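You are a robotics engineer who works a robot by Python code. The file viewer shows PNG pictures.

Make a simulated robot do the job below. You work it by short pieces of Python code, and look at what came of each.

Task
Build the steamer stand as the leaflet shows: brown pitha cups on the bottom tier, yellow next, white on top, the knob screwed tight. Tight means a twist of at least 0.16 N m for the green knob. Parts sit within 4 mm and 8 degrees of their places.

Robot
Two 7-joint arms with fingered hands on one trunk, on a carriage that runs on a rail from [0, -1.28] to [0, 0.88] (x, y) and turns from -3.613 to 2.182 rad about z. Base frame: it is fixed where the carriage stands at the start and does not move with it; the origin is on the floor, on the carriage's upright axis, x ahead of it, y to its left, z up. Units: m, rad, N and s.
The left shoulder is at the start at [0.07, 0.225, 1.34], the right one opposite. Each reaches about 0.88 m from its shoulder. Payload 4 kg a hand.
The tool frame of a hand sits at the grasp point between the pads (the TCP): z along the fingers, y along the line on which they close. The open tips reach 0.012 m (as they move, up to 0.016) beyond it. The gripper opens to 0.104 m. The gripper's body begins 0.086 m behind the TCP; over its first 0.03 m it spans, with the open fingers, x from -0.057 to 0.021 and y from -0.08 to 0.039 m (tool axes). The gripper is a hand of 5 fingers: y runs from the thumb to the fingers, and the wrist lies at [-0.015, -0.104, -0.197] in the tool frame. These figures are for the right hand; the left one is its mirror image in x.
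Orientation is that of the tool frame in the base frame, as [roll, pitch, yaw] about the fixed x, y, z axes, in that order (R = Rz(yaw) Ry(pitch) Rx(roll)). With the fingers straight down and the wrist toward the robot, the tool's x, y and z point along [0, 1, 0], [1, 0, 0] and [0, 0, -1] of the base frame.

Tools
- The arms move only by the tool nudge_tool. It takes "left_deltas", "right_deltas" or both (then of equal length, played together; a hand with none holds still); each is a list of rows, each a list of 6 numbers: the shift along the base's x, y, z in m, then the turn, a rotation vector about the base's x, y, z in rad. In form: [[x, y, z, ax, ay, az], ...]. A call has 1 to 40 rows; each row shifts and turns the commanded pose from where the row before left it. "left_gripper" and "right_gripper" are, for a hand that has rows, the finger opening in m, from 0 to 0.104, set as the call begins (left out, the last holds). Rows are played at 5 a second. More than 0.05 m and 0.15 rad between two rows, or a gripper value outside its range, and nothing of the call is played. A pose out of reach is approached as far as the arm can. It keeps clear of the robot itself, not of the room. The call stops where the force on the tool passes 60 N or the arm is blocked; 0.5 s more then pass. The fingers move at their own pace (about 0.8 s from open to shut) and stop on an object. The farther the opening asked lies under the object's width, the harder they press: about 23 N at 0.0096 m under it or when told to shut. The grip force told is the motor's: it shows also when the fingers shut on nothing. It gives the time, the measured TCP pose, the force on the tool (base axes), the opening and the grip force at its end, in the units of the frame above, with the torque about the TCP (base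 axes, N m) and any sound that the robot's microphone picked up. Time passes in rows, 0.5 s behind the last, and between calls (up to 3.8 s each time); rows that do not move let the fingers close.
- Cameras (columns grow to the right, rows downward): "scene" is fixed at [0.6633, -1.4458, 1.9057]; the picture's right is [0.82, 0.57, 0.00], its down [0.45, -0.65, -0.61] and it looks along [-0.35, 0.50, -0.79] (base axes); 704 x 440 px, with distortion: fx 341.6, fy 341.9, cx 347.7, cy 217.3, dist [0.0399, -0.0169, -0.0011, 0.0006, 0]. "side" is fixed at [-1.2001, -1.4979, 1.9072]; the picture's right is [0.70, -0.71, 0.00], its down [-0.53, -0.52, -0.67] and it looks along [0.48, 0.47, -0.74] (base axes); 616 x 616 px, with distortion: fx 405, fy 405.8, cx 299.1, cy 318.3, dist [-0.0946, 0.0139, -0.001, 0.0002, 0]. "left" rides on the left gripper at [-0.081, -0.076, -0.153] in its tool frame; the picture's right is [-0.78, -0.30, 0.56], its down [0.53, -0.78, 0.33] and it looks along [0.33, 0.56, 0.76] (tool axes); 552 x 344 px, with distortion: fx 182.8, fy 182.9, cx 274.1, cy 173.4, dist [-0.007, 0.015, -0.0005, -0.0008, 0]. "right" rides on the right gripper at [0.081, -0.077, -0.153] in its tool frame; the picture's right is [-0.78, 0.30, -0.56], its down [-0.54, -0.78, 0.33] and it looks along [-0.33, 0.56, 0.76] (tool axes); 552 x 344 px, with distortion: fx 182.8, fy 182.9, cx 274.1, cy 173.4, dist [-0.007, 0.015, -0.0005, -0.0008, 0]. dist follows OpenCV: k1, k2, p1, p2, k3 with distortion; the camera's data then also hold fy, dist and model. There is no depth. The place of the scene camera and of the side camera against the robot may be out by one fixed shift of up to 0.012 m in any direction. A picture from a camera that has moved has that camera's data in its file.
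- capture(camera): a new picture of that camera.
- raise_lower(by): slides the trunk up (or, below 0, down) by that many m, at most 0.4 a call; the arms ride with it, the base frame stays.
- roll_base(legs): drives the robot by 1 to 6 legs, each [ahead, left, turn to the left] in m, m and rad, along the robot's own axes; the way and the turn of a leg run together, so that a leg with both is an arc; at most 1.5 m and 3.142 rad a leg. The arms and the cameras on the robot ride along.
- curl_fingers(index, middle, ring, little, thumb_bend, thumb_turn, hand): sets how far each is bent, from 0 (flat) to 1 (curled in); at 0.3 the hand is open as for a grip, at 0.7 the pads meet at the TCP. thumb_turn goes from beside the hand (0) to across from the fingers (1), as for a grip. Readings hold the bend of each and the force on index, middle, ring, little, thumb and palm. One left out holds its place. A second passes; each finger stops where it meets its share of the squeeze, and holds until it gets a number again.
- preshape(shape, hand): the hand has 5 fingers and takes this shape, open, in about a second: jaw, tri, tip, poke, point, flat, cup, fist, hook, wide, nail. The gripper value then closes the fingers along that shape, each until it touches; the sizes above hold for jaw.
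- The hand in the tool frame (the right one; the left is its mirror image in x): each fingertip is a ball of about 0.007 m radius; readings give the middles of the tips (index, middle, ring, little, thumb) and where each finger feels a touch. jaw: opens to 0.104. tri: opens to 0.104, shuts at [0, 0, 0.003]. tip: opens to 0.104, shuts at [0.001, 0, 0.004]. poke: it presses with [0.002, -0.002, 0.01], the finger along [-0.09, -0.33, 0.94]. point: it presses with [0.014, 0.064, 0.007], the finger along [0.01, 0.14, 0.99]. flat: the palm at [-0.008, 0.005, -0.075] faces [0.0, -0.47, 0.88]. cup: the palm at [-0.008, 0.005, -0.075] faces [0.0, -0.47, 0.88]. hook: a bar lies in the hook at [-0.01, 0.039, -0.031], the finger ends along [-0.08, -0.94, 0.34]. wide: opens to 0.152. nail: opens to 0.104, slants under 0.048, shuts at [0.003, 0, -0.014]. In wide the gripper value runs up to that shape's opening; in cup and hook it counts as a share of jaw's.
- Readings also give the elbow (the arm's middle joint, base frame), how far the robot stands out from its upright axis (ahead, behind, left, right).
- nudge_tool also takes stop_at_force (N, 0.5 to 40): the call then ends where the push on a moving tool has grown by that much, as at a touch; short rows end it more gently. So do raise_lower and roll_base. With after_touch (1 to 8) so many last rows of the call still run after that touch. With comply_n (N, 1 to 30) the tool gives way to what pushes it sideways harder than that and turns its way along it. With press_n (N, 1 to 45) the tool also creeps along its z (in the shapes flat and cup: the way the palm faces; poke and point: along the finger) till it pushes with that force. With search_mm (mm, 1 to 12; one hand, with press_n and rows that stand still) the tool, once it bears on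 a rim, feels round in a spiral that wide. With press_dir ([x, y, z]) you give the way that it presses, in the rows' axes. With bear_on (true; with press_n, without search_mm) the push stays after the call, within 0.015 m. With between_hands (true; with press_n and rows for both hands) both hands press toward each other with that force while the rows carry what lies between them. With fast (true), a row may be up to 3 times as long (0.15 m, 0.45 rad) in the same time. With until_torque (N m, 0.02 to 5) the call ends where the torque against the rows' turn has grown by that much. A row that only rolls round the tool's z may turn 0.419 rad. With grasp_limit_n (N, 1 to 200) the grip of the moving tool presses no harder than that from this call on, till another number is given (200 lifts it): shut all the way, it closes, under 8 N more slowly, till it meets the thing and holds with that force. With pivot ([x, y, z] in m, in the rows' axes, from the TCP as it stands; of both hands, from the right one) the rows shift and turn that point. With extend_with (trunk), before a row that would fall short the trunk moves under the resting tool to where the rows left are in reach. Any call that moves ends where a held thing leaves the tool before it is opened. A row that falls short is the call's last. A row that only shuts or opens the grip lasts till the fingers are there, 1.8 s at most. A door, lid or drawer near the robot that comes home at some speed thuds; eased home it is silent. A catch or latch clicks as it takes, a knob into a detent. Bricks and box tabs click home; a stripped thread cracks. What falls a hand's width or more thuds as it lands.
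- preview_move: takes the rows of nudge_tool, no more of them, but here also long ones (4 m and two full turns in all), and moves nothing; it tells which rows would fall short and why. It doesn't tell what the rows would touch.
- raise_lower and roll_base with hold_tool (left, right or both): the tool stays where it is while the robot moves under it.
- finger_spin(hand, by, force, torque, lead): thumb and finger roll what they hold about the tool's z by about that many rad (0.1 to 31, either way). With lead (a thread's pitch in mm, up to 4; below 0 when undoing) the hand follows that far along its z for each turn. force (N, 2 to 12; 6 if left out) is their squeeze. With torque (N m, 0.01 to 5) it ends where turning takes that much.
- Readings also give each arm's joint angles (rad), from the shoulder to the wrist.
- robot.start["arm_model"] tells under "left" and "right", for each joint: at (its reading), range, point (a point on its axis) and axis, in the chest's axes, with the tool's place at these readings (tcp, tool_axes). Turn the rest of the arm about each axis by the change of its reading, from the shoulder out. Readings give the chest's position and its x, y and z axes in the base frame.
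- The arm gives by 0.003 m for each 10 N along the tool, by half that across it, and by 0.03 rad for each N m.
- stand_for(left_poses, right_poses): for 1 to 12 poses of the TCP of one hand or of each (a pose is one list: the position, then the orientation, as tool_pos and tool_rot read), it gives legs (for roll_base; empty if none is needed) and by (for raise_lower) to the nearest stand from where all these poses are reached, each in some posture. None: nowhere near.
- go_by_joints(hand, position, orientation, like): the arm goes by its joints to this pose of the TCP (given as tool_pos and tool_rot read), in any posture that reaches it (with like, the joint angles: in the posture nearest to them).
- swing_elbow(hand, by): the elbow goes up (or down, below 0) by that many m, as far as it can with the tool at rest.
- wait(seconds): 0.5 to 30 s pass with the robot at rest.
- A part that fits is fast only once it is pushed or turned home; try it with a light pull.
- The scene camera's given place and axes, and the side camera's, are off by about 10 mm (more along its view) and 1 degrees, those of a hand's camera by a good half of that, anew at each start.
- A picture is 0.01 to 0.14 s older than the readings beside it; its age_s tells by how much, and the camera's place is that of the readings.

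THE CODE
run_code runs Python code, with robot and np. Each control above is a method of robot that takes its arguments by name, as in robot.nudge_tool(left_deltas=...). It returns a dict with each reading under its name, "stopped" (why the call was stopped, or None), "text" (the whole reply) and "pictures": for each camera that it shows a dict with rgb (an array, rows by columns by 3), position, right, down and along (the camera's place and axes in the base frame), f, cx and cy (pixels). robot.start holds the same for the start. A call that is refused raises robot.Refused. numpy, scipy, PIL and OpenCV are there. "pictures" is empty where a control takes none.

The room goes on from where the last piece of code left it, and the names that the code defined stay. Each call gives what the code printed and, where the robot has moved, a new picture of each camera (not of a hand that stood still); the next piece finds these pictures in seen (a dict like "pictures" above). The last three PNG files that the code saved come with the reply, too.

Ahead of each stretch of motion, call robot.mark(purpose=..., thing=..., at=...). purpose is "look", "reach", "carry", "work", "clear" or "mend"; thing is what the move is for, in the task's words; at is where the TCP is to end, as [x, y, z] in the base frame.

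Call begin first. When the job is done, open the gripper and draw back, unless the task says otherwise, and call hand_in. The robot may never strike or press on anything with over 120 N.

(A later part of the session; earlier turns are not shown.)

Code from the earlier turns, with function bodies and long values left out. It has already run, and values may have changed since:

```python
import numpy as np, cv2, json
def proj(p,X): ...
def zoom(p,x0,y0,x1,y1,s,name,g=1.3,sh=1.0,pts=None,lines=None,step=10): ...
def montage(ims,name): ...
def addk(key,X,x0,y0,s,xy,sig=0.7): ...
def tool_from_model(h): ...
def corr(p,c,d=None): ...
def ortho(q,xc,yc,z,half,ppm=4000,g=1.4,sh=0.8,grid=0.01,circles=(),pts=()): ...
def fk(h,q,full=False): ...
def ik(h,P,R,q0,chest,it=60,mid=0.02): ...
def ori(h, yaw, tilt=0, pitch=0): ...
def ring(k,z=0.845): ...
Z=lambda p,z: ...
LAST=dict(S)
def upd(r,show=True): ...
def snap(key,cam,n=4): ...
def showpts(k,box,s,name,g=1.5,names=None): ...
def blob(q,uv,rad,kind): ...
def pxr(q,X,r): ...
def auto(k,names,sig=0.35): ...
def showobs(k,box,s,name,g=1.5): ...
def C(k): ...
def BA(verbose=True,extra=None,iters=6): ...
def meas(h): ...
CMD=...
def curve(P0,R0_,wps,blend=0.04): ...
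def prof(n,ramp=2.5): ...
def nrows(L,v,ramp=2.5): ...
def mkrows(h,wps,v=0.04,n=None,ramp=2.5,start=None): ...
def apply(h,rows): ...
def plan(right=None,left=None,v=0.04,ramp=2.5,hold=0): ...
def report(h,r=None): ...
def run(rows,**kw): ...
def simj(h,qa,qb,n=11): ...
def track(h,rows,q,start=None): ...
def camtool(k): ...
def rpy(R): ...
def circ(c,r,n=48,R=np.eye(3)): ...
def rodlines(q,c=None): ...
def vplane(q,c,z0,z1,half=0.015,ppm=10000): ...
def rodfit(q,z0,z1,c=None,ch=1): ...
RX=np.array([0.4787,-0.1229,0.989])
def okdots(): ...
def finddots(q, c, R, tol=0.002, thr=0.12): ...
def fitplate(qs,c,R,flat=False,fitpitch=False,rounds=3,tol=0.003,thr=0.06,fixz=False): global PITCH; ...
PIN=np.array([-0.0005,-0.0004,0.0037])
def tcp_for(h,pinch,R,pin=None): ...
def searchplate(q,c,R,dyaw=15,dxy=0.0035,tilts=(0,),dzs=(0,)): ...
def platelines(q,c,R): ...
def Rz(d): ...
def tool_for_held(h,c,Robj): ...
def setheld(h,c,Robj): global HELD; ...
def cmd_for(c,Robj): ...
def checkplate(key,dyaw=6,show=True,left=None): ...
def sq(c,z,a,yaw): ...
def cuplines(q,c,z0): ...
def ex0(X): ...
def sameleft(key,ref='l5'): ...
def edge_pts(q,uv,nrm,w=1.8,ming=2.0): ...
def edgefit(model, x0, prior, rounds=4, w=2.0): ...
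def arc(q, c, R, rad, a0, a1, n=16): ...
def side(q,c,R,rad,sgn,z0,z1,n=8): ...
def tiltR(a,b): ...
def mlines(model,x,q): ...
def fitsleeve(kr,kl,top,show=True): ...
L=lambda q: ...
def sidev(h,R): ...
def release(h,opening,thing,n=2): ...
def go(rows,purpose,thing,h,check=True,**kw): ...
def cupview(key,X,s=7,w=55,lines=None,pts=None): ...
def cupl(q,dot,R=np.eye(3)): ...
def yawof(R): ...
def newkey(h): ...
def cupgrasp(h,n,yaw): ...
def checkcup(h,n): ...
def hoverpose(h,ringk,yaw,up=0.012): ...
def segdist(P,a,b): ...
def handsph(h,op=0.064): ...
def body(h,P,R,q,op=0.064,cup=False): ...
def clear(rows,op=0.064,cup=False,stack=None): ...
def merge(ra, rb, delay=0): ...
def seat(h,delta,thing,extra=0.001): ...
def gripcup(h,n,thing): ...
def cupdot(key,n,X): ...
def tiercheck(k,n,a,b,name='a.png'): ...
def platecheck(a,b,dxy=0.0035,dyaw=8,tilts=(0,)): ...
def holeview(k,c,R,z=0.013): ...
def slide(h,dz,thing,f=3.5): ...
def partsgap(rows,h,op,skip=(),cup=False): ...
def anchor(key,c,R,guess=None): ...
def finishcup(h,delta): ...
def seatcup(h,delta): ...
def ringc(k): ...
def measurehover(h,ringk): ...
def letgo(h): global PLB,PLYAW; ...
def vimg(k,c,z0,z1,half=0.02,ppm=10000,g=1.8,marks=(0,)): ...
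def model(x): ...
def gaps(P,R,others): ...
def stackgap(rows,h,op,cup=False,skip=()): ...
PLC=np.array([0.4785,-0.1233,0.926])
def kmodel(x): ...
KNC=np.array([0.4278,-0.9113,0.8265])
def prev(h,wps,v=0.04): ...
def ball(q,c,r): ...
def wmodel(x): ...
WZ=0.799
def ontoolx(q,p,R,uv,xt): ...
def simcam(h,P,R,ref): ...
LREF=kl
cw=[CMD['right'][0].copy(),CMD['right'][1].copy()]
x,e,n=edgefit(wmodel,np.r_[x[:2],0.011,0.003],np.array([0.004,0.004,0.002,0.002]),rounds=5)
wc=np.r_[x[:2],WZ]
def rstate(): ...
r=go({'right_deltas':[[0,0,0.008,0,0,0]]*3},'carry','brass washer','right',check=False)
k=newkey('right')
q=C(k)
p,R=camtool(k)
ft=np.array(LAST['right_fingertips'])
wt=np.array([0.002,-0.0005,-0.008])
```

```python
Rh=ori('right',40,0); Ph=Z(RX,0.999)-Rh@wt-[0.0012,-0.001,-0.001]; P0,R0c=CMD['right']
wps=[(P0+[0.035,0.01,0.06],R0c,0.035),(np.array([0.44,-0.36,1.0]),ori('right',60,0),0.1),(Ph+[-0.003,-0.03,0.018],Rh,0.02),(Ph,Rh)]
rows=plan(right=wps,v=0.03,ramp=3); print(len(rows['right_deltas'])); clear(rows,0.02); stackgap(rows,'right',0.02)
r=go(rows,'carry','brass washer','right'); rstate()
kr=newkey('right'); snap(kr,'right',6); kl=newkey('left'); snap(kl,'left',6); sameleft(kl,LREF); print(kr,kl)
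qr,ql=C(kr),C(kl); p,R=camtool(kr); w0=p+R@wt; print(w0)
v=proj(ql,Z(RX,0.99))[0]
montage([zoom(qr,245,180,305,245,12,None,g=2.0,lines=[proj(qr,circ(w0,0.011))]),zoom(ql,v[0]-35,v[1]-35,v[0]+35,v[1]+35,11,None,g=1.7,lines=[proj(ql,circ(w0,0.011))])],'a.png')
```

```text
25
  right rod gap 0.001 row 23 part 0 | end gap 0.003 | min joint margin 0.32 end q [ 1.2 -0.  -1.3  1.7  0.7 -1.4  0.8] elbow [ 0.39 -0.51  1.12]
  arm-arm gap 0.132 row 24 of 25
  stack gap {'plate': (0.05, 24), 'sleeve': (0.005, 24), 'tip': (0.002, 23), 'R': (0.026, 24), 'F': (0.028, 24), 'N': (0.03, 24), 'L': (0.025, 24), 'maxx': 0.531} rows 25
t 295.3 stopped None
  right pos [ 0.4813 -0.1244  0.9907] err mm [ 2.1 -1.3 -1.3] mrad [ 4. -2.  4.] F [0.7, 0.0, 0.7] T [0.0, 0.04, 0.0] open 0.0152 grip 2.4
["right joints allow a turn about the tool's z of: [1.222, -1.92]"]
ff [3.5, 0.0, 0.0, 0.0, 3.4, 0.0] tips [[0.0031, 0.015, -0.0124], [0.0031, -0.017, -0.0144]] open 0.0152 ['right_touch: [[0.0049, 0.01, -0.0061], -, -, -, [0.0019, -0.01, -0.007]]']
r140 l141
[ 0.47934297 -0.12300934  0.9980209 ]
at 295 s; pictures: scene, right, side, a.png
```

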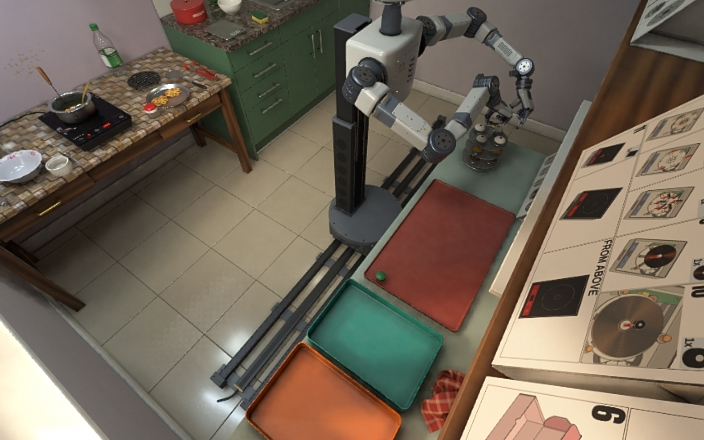

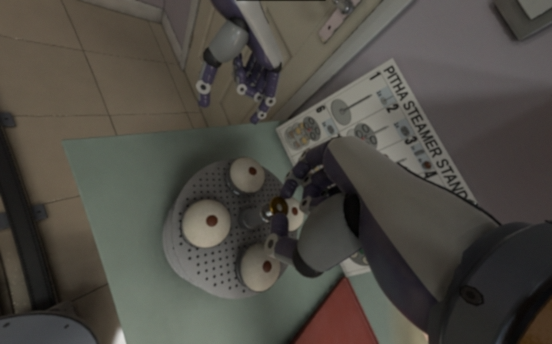

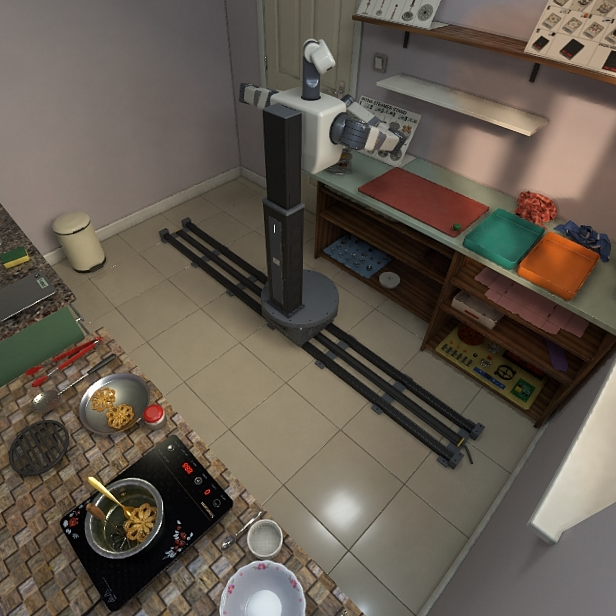

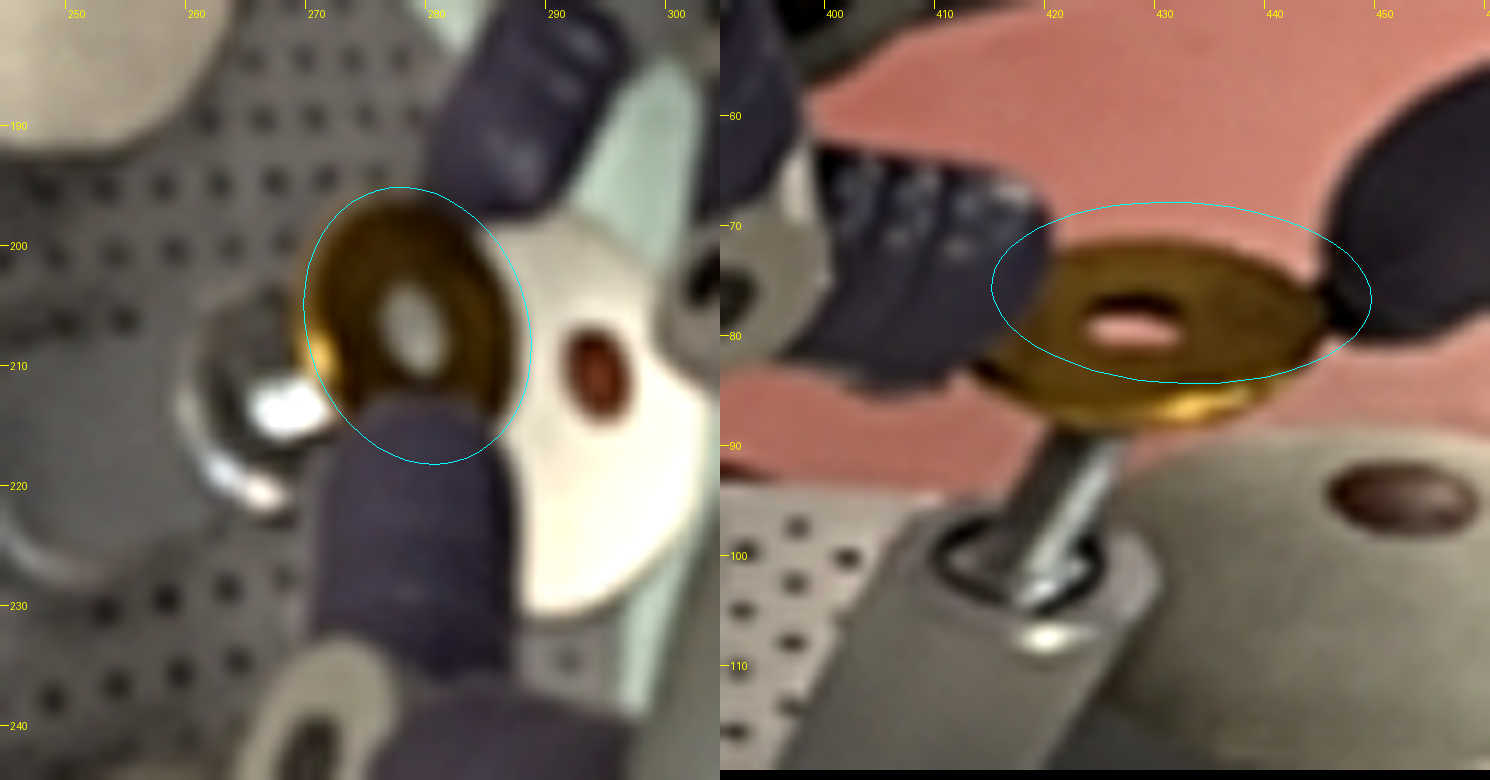

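```python
ar,br=searchplate(qr,PLC,Rz(-17.4),dyaw=3,dxy=0.003,tilts=(0,)); ar,br=fitplate([qr],ar,br,tol=0.002)
al,bl=searchplate(ql,ar-[0,0,0.002],br,dyaw=2,dxy=0.003,tilts=(0,),dzs=(-0.002,0,0.002)); anchor(kl,ar,br,al); ql=C(kl)
sameleft(LREF,kl)
for kk in ('l132','l127'):
    a_,b_=searchplate(C(kk),ar-[0,0,0.001],br,dyaw=2,dxy=0.003,tilts=(0,),dzs=(-0.002,0)); anchor(kk,ar,br,a_)
ims=[]
for kk in (LREF,kl,'l132','l127',kr):
    I,az=vimg(kk,RX,0.962,1.008,half=0.0125,ppm=15000,g=1.7,marks=(-0.003,0.003)); ims.append(I); print(kk,round(az,1),C(kk)['position'].round(3))
montage(ims,'a.png')
```

```text
score 0.054
plate [ 0.4784 -0.1242  0.9267] rotvec deg [  0.07   0.28 -17.  ] n [87] rms 0.1 pitch 7.421
score 0.058
plate [ 0.4793 -0.1251  0.9249] rotvec deg [ -0.07   0.37 -17.28] n [74] rms 0.1 pitch 7.421
l141 shift [ 0.6  0.2 -2.7  0.7  3.8  2.5]
score 0.067
plate [ 0.4789 -0.1236  0.9261] rotvec deg [  0.12   0.32 -17.31] n [104] rms 0.17 pitch 7.421
l132 shift [ 0.8 -0.2 -0.6  0.1  0.9  5. ]
score 0.068
plate [ 0.4791 -0.1215  0.9242] rotvec deg [  0.02   0.15 -17.73] n [110] rms 0.1 pitch 7.421
l127 shift [ 1.7 -0.3 -3.6  2.7  3.5 10.6]
l134 -79.7 [0.446 0.054 1.1  ]
l141 -79.7 [0.446 0.054 1.1  ]
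l132 -45.3 [ 0.416 -0.06   1.113]
l127 49.3 [ 0.408 -0.205  1.106]
r140 -6.5 [ 0.372 -0.111  1.138]
at 295 s; pictures: a.png
```

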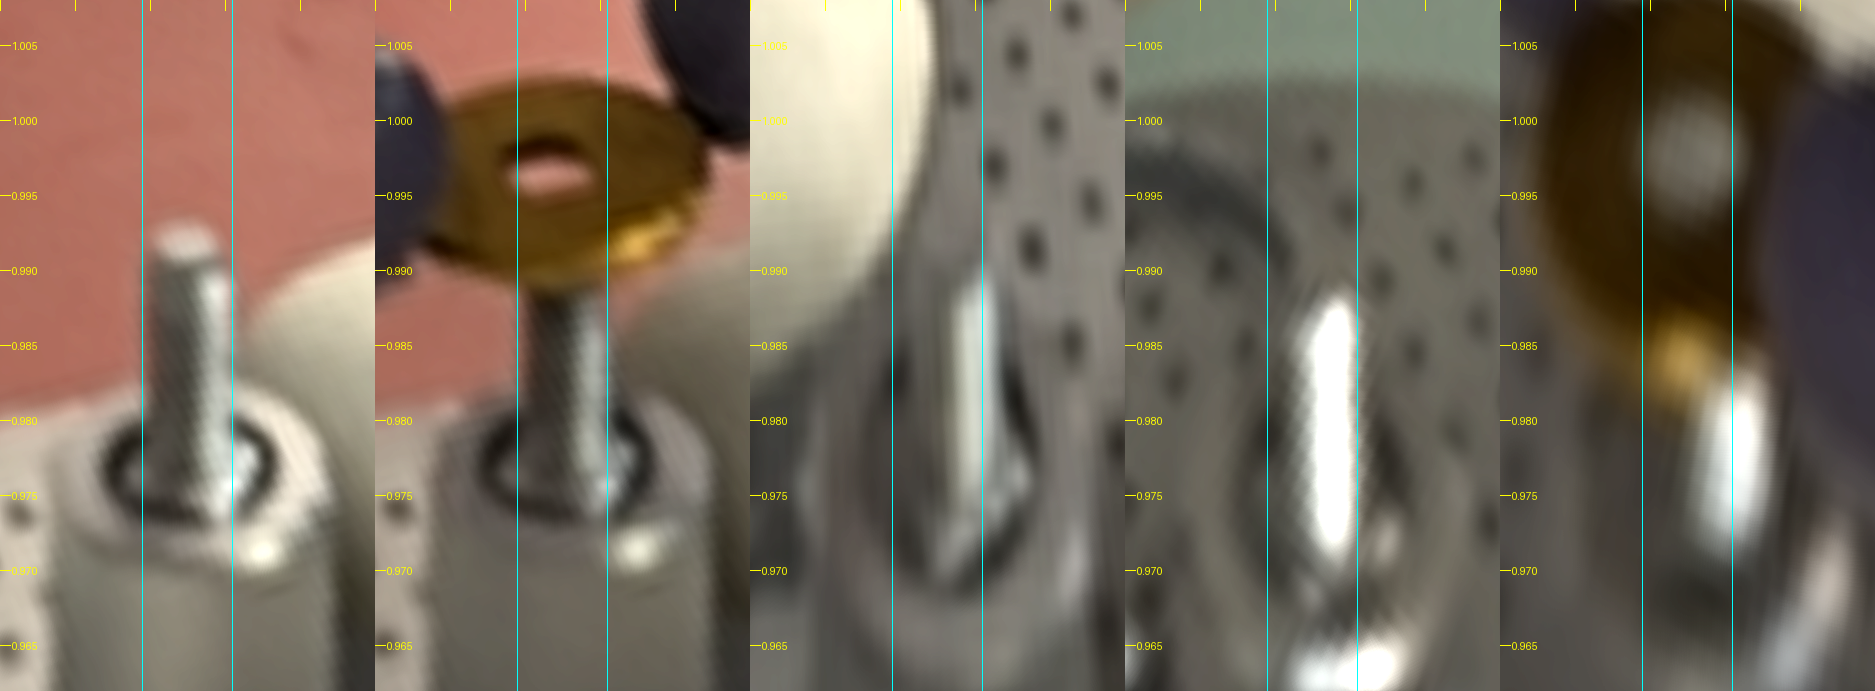

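```python
RODC=np.array([0.4787,-0.12423,0.992])
r=go({'right_deltas':[[-0.00045,-0.0005,-0.0015,0,0,0]]*2},'carry','brass washer','right',check=False); rstate()
def twoviews(z0=0.966,z1=1.006,half=0.014,ppm=20000,g=1.7):
    global kr,kl,qr,ql,ar2,br2
    kr=newkey('right'); snap(kr,'right',6); kl=newkey('left'); snap(kl,'left',6); sameleft(kl,LREF)
    a_,b_=searchplate(C(kr),ar,br,dyaw=2,dxy=0.003,tilts=(0,)); anchor(kr,ar,br,a_); qr,ql=C(kr),C(kl)
    ims=[vimg(kk,RODC,z0,z1,half=half,ppm=ppm,g=gg,marks=(-0.003,0.003))[0] for kk,gg in ((kl,g),(kr,g+0.6))]; montage(ims,'a.png'); print(kr,kl)
twoviews()
```

```text
t 296.0 stopped None
  right pos [ 0.4795 -0.1262  0.9881] err mm [ 1.2 -2.1 -0.9] mrad [ 6. -4.  4.] F [0.2, -0.5, -0.4] T [0.03, 0.01, 0.0] open 0.0152 grip 2.7
["right joints allow a turn about the tool's z of: [1.222, -1.92]"]
ff [3.5, 0.1, 0.0, 0.0, 3.4, 0.0] tips [[0.0031, 0.015, -0.0124], [0.0031, -0.017, -0.0144]] open 0.0152 ['right_touch: [[0.006, 0.0096, -0.0072], -, -, -, [0.0021, -0.0105, -0.0063]]']
score 0.052
plate [ 0.4791 -0.1235  0.9265] rotvec deg [  0.12   0.35 -17.06] n [90] rms 0.12 pitch 7.421
r142 shift [-0.   0.8 -0.7 -0.2  0.1  0.8]
r142 l143
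at 296 s; pictures: scene, side, a.png
```

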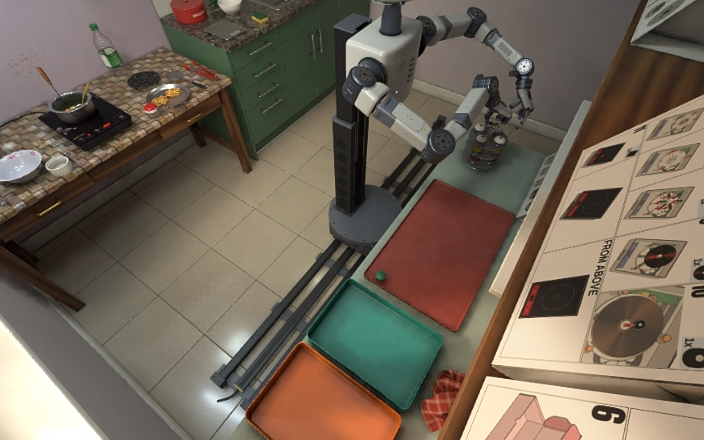

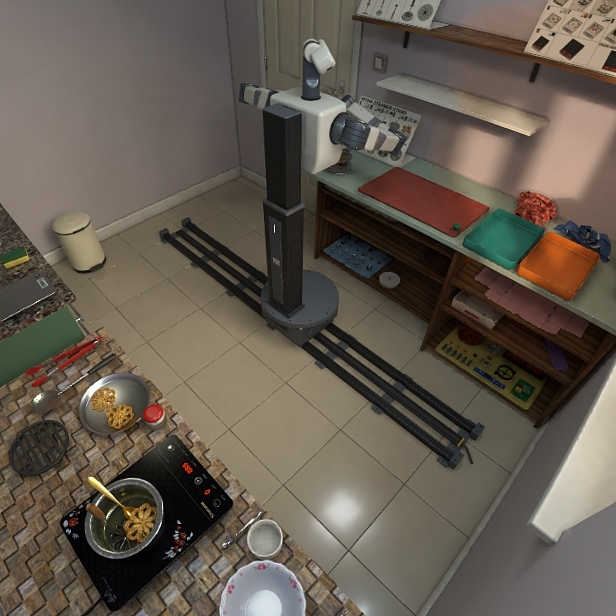

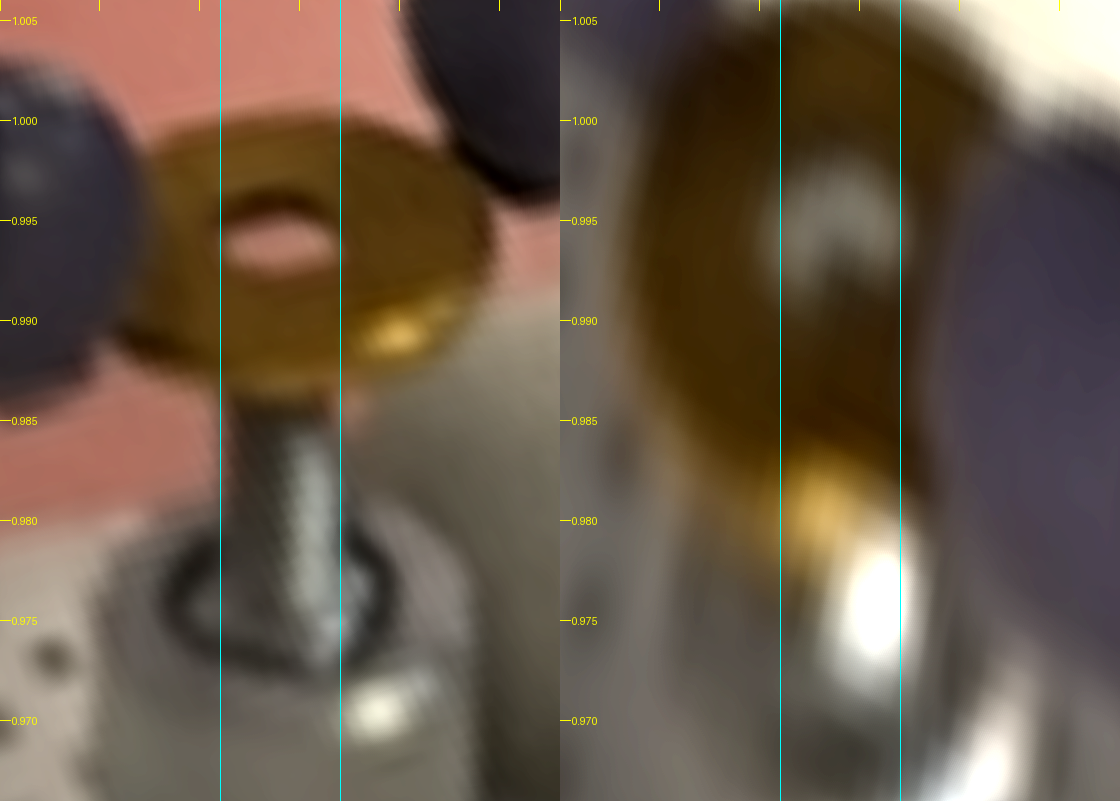

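```python
rows=[[-0.0001,-0.0003,-0.001,0,0,0]]+[[0,0,-0.001,0,0,0]]*4+[[0,0,-0.002,0,0,0]]+[[0,0,-0.003,0,0,0]]*2+[[0,0,-0.002,0,0,0]]+[[0,0,-0.001,0,0,0]]
P0,R0c=CMD['right'][0].copy(),CMD['right'][1].copy()
r=go({'right_deltas':rows},'carry','brass washer','right',check=False,stop_at_force=1.8); rstate()
if r.get('stopped'): CMD['right']=[np.r_[P0[:2],meas('right')[0][2]+0.001],R0c]
twoviews(0.962,1.002)
```

```text
t 298.2 stopped None
  right pos [ 0.4799 -0.1257  0.9728] err mm [ 1.7 -1.3 -0.2] mrad [ 4. -2.  4.] F [0.6, 0.2, 0.4] T [-0.01, 0.04, -0.02] open 0.0143 grip 3.0
["right joints allow a turn about the tool's z of: [1.222, -1.92]"]
ff [3.4, 0.1, 0.0, 0.1, 3.0, 0.0] tips [[0.0029, 0.0142, -0.0137], [0.0032, -0.0167, -0.0142]] open 0.0143 ['right_touch: [[0.001, 0.0087, -0.0074], -, -, -, [0.0002, -0.0125, -0.0075]]']
score 0.051
plate [ 0.479  -0.123   0.9271] rotvec deg [  0.16   0.37 -17.09] n [83] rms 0.09 pitch 7.421
r144 shift [-0.1  1.4 -0.2 -0.2  0.1  1.4]
r144 l145
at 298 s; pictures: scene, right, side, a.png
```

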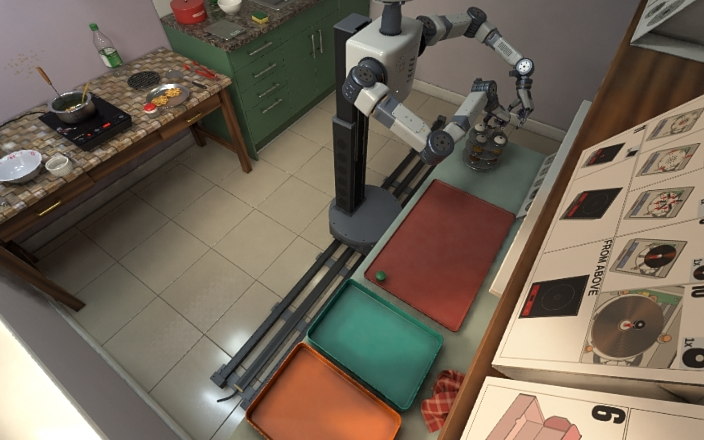

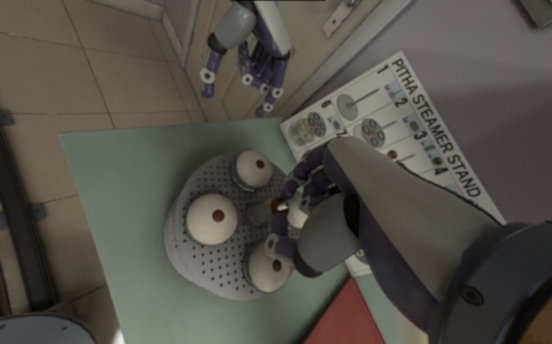

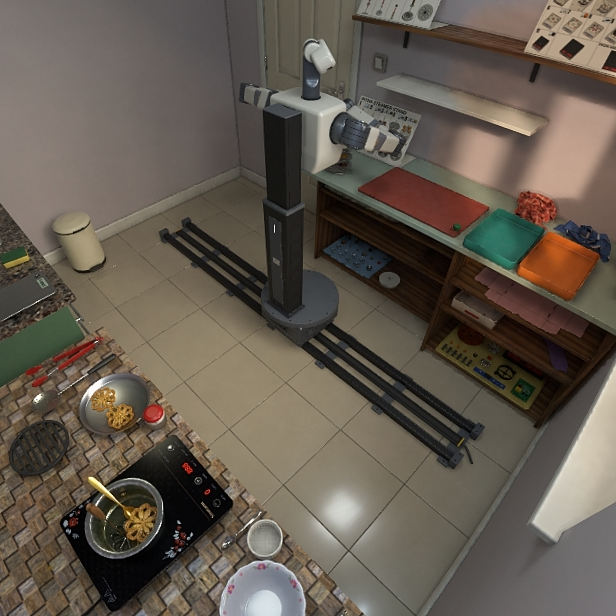

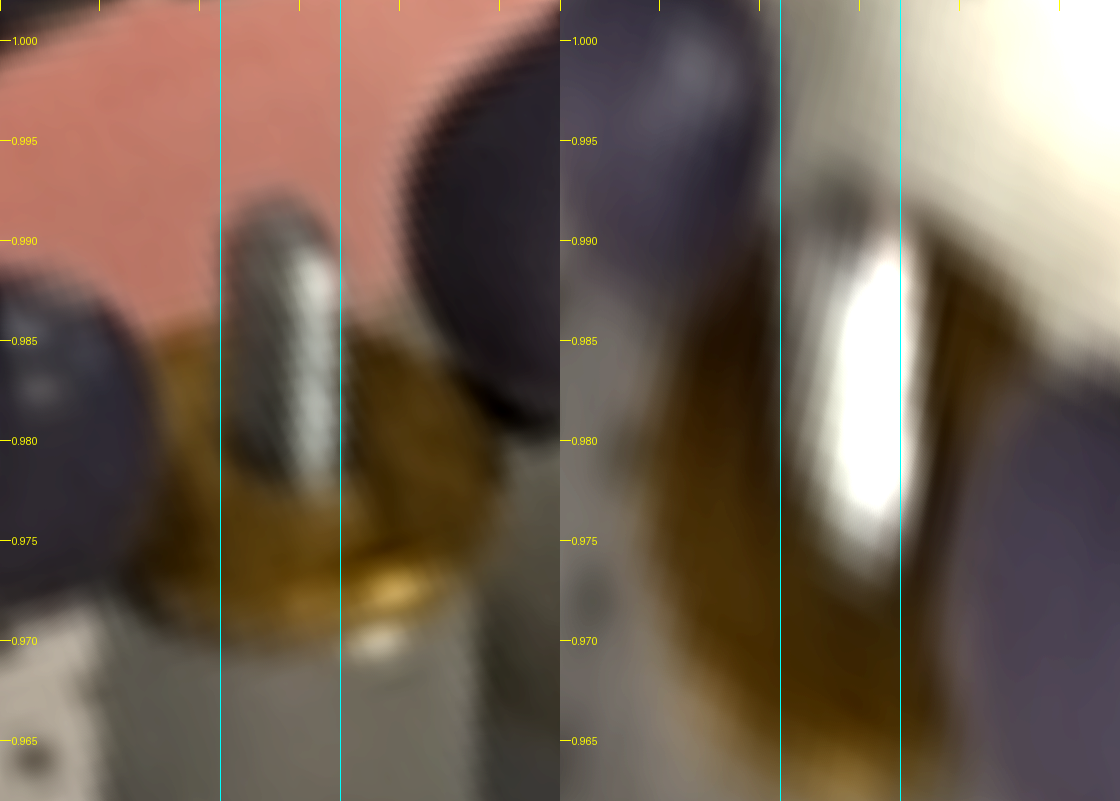

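```python
robot.mark(purpose='clear',thing='brass washer',at=(CMD['right'][0]-[0,0,0.001]).tolist())
r=run({'right_deltas':[[0,0,-0.001,0,0,0],[0.]*6]},right_gripper=0.034); rstate()
twoviews(0.962,1.002)
P0,R0c=CMD['right']
RK=ori('right',20,0); PK=tcp_for('right',KNC-[0,0,0.006],RK)-[0.002,-0.001,-0.0015]
wps=[(P0+[0,0,0.04],R0c,0.02),(np.array([0.46,-0.33,1.0]),ori('right',35,0),0.1),(PK+[0.005,0.04,0.11],RK,0.06),(PK+[0,0,0.035],RK)]
rows=plan(right=wps,v=0.042); stackgap(rows,'right',0.034); clear(rows,0.034)
```

```text
t 299.1 stopped None
  right pos [ 0.4789 -0.1262  0.9714] err mm [ 0.7 -1.8 -0.6] mrad [ 4. -2.  4.] F [0.1, 0.3, 0.1] T [-0.01, -0.03, 0.03] open 0.0322 grip 0.1
["right joints allow a turn about the tool's z of: [1.222, -1.92]"]
ff [0.1, 0.0, 0.0, 0.1, 0.0, 0.0] tips [[0.0017, 0.0239, -0.0122], [0.0018, -0.0253, -0.013]] open 0.0322 []
score 0.057
plate [ 0.4795 -0.1241  0.9266] rotvec deg [ -0.06   0.3  -17.09] n [87] rms 0.15 pitch 7.421
r146 shift [-0.6  0.4 -0.8 -0.4  0.2  0.5]
r146 l147
  stack gap {'plate': (0.034, 0), 'sleeve': (0.005, 0), 'tip': (0.009, 2), 'R': (0.01, 0), 'F': (0.016, 0), 'N': (0.017, 0), 'L': (0.01, 0), 'maxx': 0.53} rows 24
  right rod gap 0.009 row 0 part 0 | end gap 0.723 | min joint margin 0.21 end q [ 0.8  1.6 -1.4  1.4  2.5 -0.5 -1.2] elbow [ 0.08 -0.87  1.24]
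  arm-arm gap 0.126 row 0 of 24
at 299 s; pictures: scene, right, side, a.png
```

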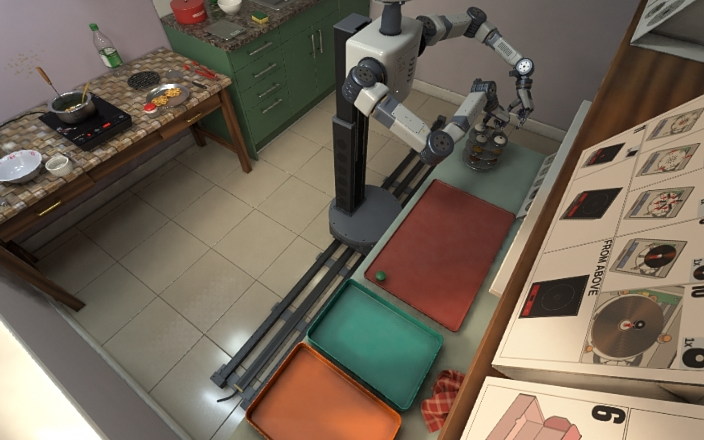

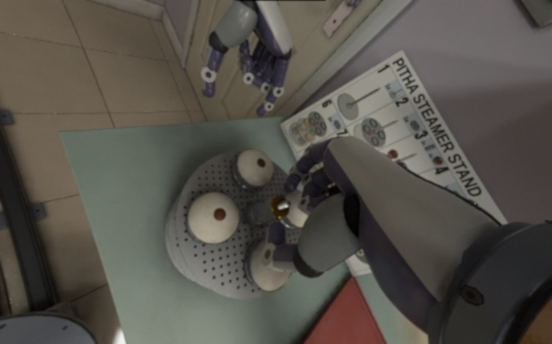

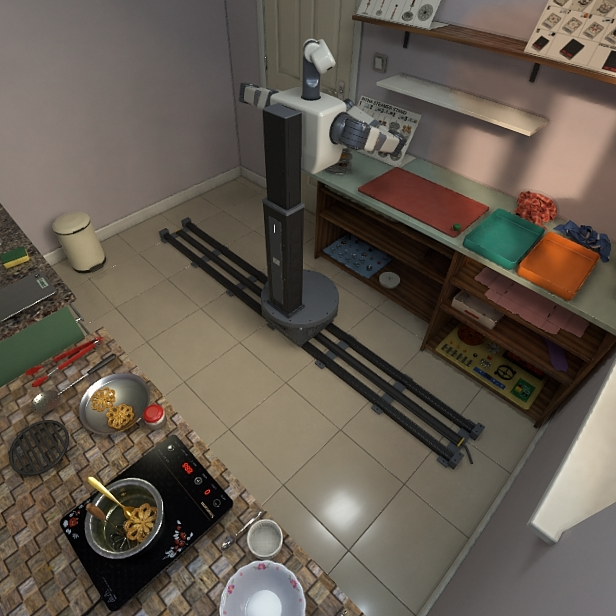

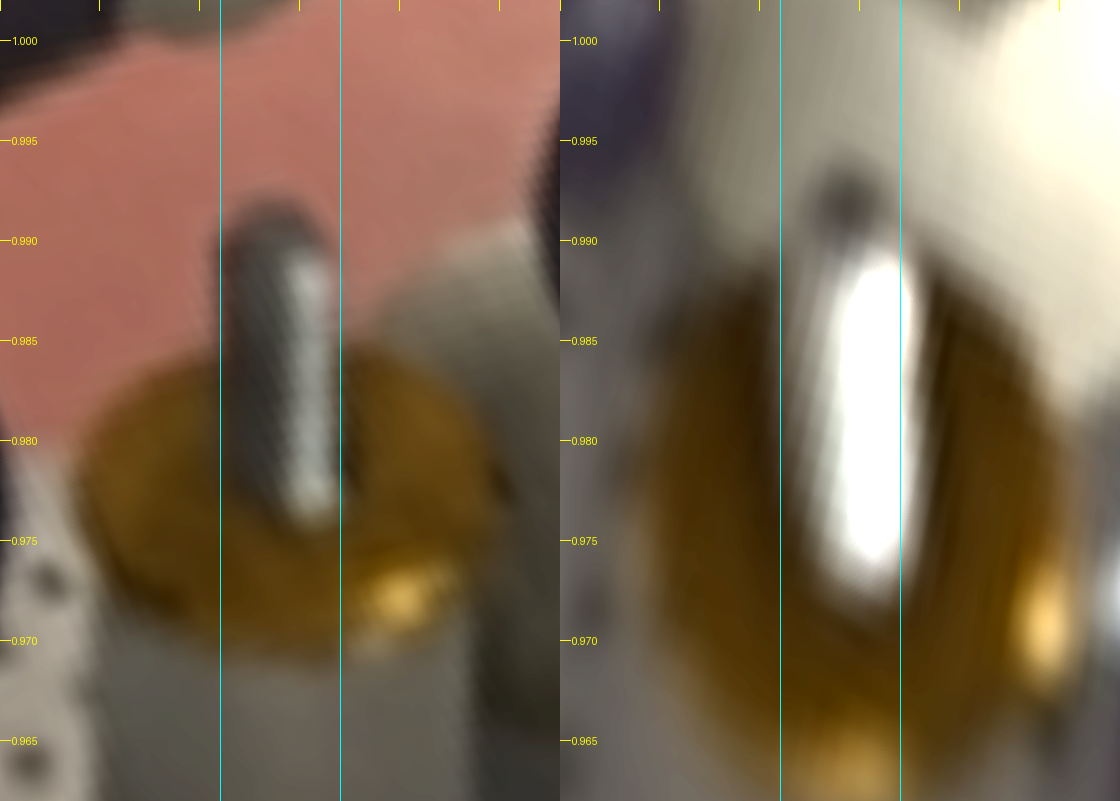

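```python
r=go(rows,'reach','green knob','right')
r=robot.preshape(shape='tip',hand='right'); upd(r)
kl=newkey('left'); snap(kl,'left',8); sameleft(kl,LREF); LW=kl
k=newkey('right'); snap(k,'right',6); q=C(k); p,R=camtool(k); print(k,kl,p)
def fitknob(q,c0,R=np.eye(3),z=None):
    def m(x): 
        c=np.r_[x[:2],c0[2]]; return [arc(q,c,R,x[2],0,345,36)]
    x,e,n=edgefit(m,np.r_[c0[:2],0.018],np.array([0.004,0.004,0.001]),rounds=5,w=2.5); print('knob',x.round(4),round(e,2),n); return np.r_[x[:2],c0[2]],x[2]
kc,kr_=fitknob(q,KNC); u=proj(q,kc)[0]
zoom(q,u[0]-35,u[1]-45,u[0]+40,u[1]+40,10,'a.png',g=2.0,lines=[proj(q,circ(kc,kr_)),proj(q,circ(kc-[0,0,0.012],kr_))])
print(R.T@(kc-p)); print(LAST['right_fingertips'])
for kk in ('r124','r101','r102','r11'): fitknob(C(kk),KNC)
```

```text
t 304.3 stopped None
  right pos [ 0.4277 -0.9107  0.8597] err mm [ 2.2 -0.8  0.2] mrad [ 1. -1.  2.] F [-0.9, -0.5, -0.3] T [-0.03, -0.03, 0.0] open 0.034 grip 0.1
["right joints allow a turn about the tool's z of: [0.175, -2.094]"]
t 305.2 stopped None
r149 l148 [ 0.42801118 -0.91035177  0.85884699]
knob [ 0.4294 -0.9119  0.0183] 0.11 [34]
[-0.00196062  0.0005822   0.03235133]
[[-0.0002, 0.055, 0.0045], [-0.0081, -0.0037, -0.0482], [-0.0246, -0.0076, -0.0562], [-0.0376, -0.0078, -0.0618], [0.0006, -0.0583, 0.0014]]
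knob [ 0.428  -0.9121  0.018 ] 0.15 [35]
knob [ 0.4282 -0.9115  0.0176] 0.15 [33]
knob [ 0.4266 -0.9101  0.0176] 0.15 [34]
knob [ 0.4279 -0.9119  0.0183] 0.18 [29]
at 307 s; pictures: scene, right, side, a.png
```

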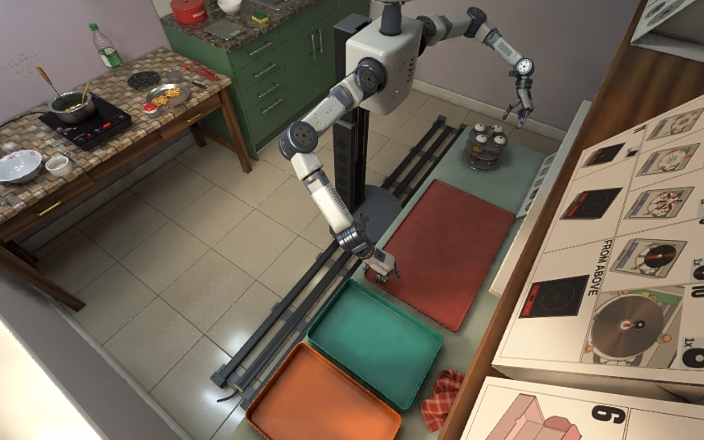

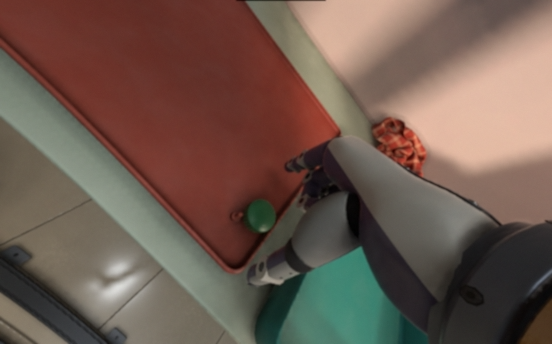

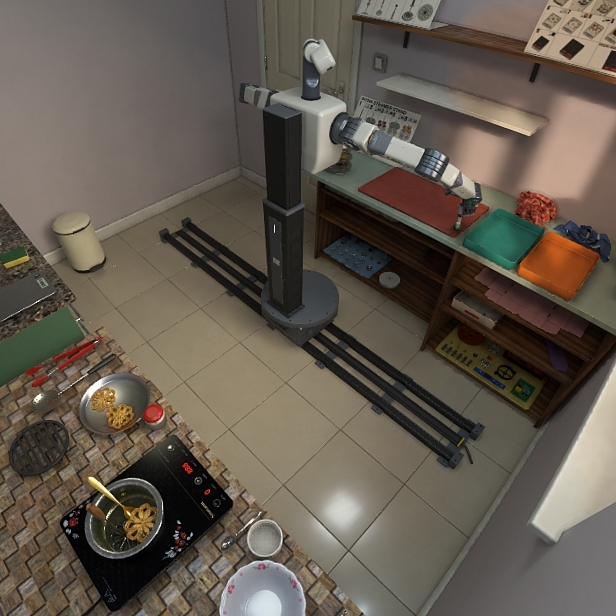

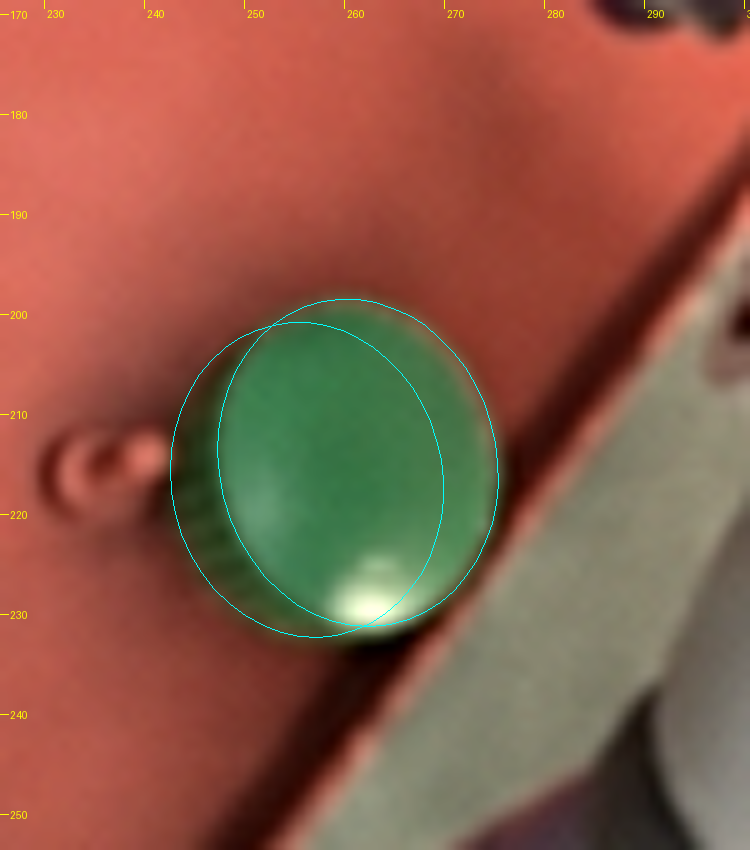

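```python
d=kc-[0,0,0.006]-(p+R@PIN); print(d)
rows=plan(right=[(CMD['right'][0]+d,RK)],v=0.012,ramp=1.5); print(len(rows['right_deltas']))
r=go(rows,'reach','green knob','right',check=False,right_gripper=0.05,grasp_limit_n=10); rstate()
k=newkey('right'); snap(k,'right',6); q=C(k); p,R=camtool(k); print(k,p)
kc,kr_=fitknob(q,KNC); u=proj(q,kc)[0]; ft=np.array(LAST['right_fingertips']); print(R.T@(kc-p))
zoom(q,u[0]-35,u[1]-45,u[0]+40,u[1]+45,10,'a.png',g=2.0,lines=[proj(q,circ(kc,kr_)),proj(q,circ(kc-[0,0,0.012],kr_))]+[ball(q,p+R@ft[i],0.007) for i in (0,4)])
```

```text
[ 0.00157333 -0.00099112 -0.03464505]
5
t 308.8 stopped None
  right pos [ 0.4289 -0.9118  0.8242] err mm [ 1.8 -0.9 -0.7] mrad [ 2. -3.  2.] F [-0.6, 0.4, -0.6] T [0.03, 0.0, 0.02] open 0.0456 grip 0.1
["right joints allow a turn about the tool's z of: [0.175, -1.92]"]
ff [0.0, 0.0, 0.0, 0.0, 0.1, 0.0] tips [[0.0001, 0.0287, 0.0047], [0.0003, -0.0312, 0.0033]] open 0.0456 []
r150 [ 0.42886328 -0.91107666  0.82422635]
knob [ 0.4297 -0.9121  0.0184] 0.12 [30]
[-0.00121805  0.00043167 -0.00227225]
at 309 s; pictures: scene, right, side, a.png
```

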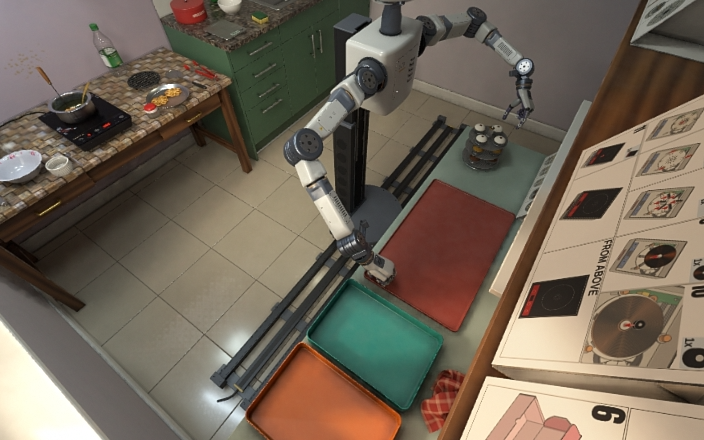

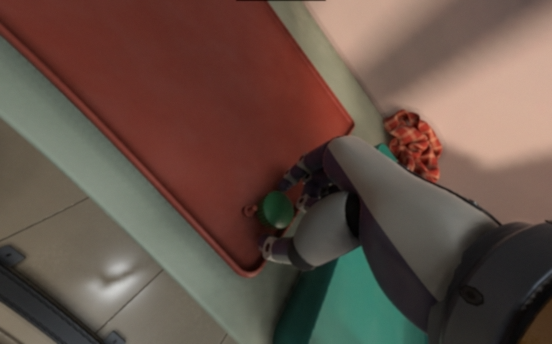

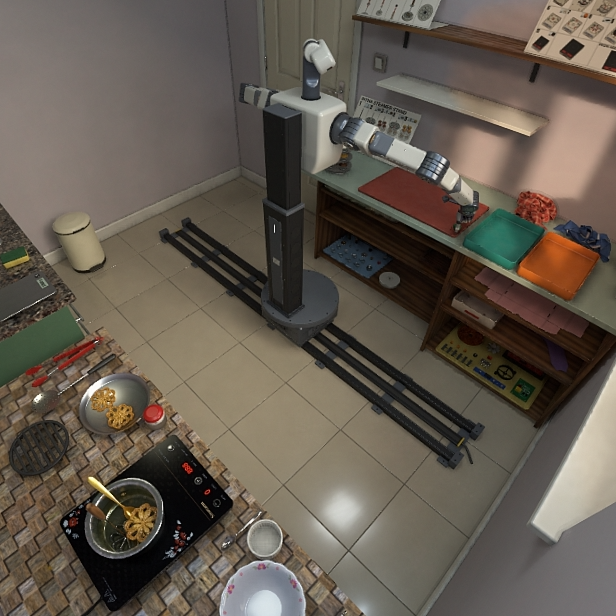

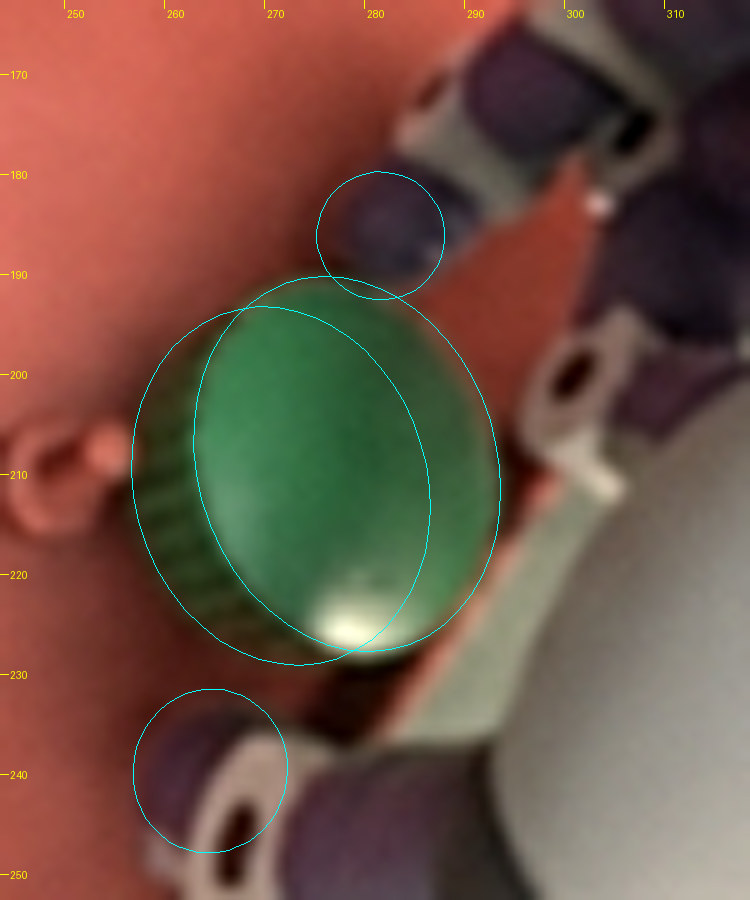

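```python
robot.mark(purpose='reach',thing='green knob',at=CMD['right'][0].tolist())
r=run({'right_deltas':[[0.]*6]*2},right_gripper=0.026,grasp_limit_n=10); rstate()
k=newkey('right'); snap(k,'right',6); q=C(k); p,R=camtool(k); print(k,p); KG=k
def kmodel1(q):
    def m(x):
        c=x[:3]; Rk=tiltR(x[3],x[4]); return [arc(q,c,Rk,x[5],-100,30,16),arc(q,c,Rk,x[5],70,110,5),arc(q,c,Rk,x[5],150,230,8),arc(q,c-x[6]*Rk[:,2],Rk,x[5],-85,-5,10)]
    return m
kc,kr_=fitknob(q,KNC); u=proj(q,kc)[0]; ft=np.array(LAST['right_fingertips']); print(R.T@(kc-p))
zoom(q,u[0]-35,u[1]-45,u[0]+40,u[1]+45,10,'a.png',g=2.2,lines=[proj(q,circ(kc,kr_)),proj(q,circ(kc-[0,0,0.012],kr_))]+[ball(q,p+R@ft[i],0.007) for i in (0,4)])
```

```text
t 310.3 stopped None
  right pos [ 0.4288 -0.912   0.8243] err mm [ 1.7 -1.1 -0.6] mrad [ 1. -1.  2.] F [-0.2, 0.6, 0.1] T [-0.02, -0.01, -0.03] open 0.0317 grip 9.7
["right joints allow a turn about the tool's z of: [0.175, -1.92]"]
ff [8.0, 0.1, 0.0, 0.0, 8.0, 0.0] tips [[0.0009, 0.0202, 0.0029], [0.0008, -0.0226, 0.0031]] open 0.0317 ['right_mean force: [-0.13, -0.03, -0.14]', 'right_touch: [[0.0004, 0.0162, 0.0037], -, -, -, [-0.0008, -0.0182, 0.0027]]']
r151 [ 0.42882101 -0.91125668  0.82432485]
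knob [ 0.431  -0.9112  0.0185] 0.15 [31]
[-0.00063739  0.00205671 -0.0021697 ]
at 310 s; pictures: scene, right, side, a.png
```

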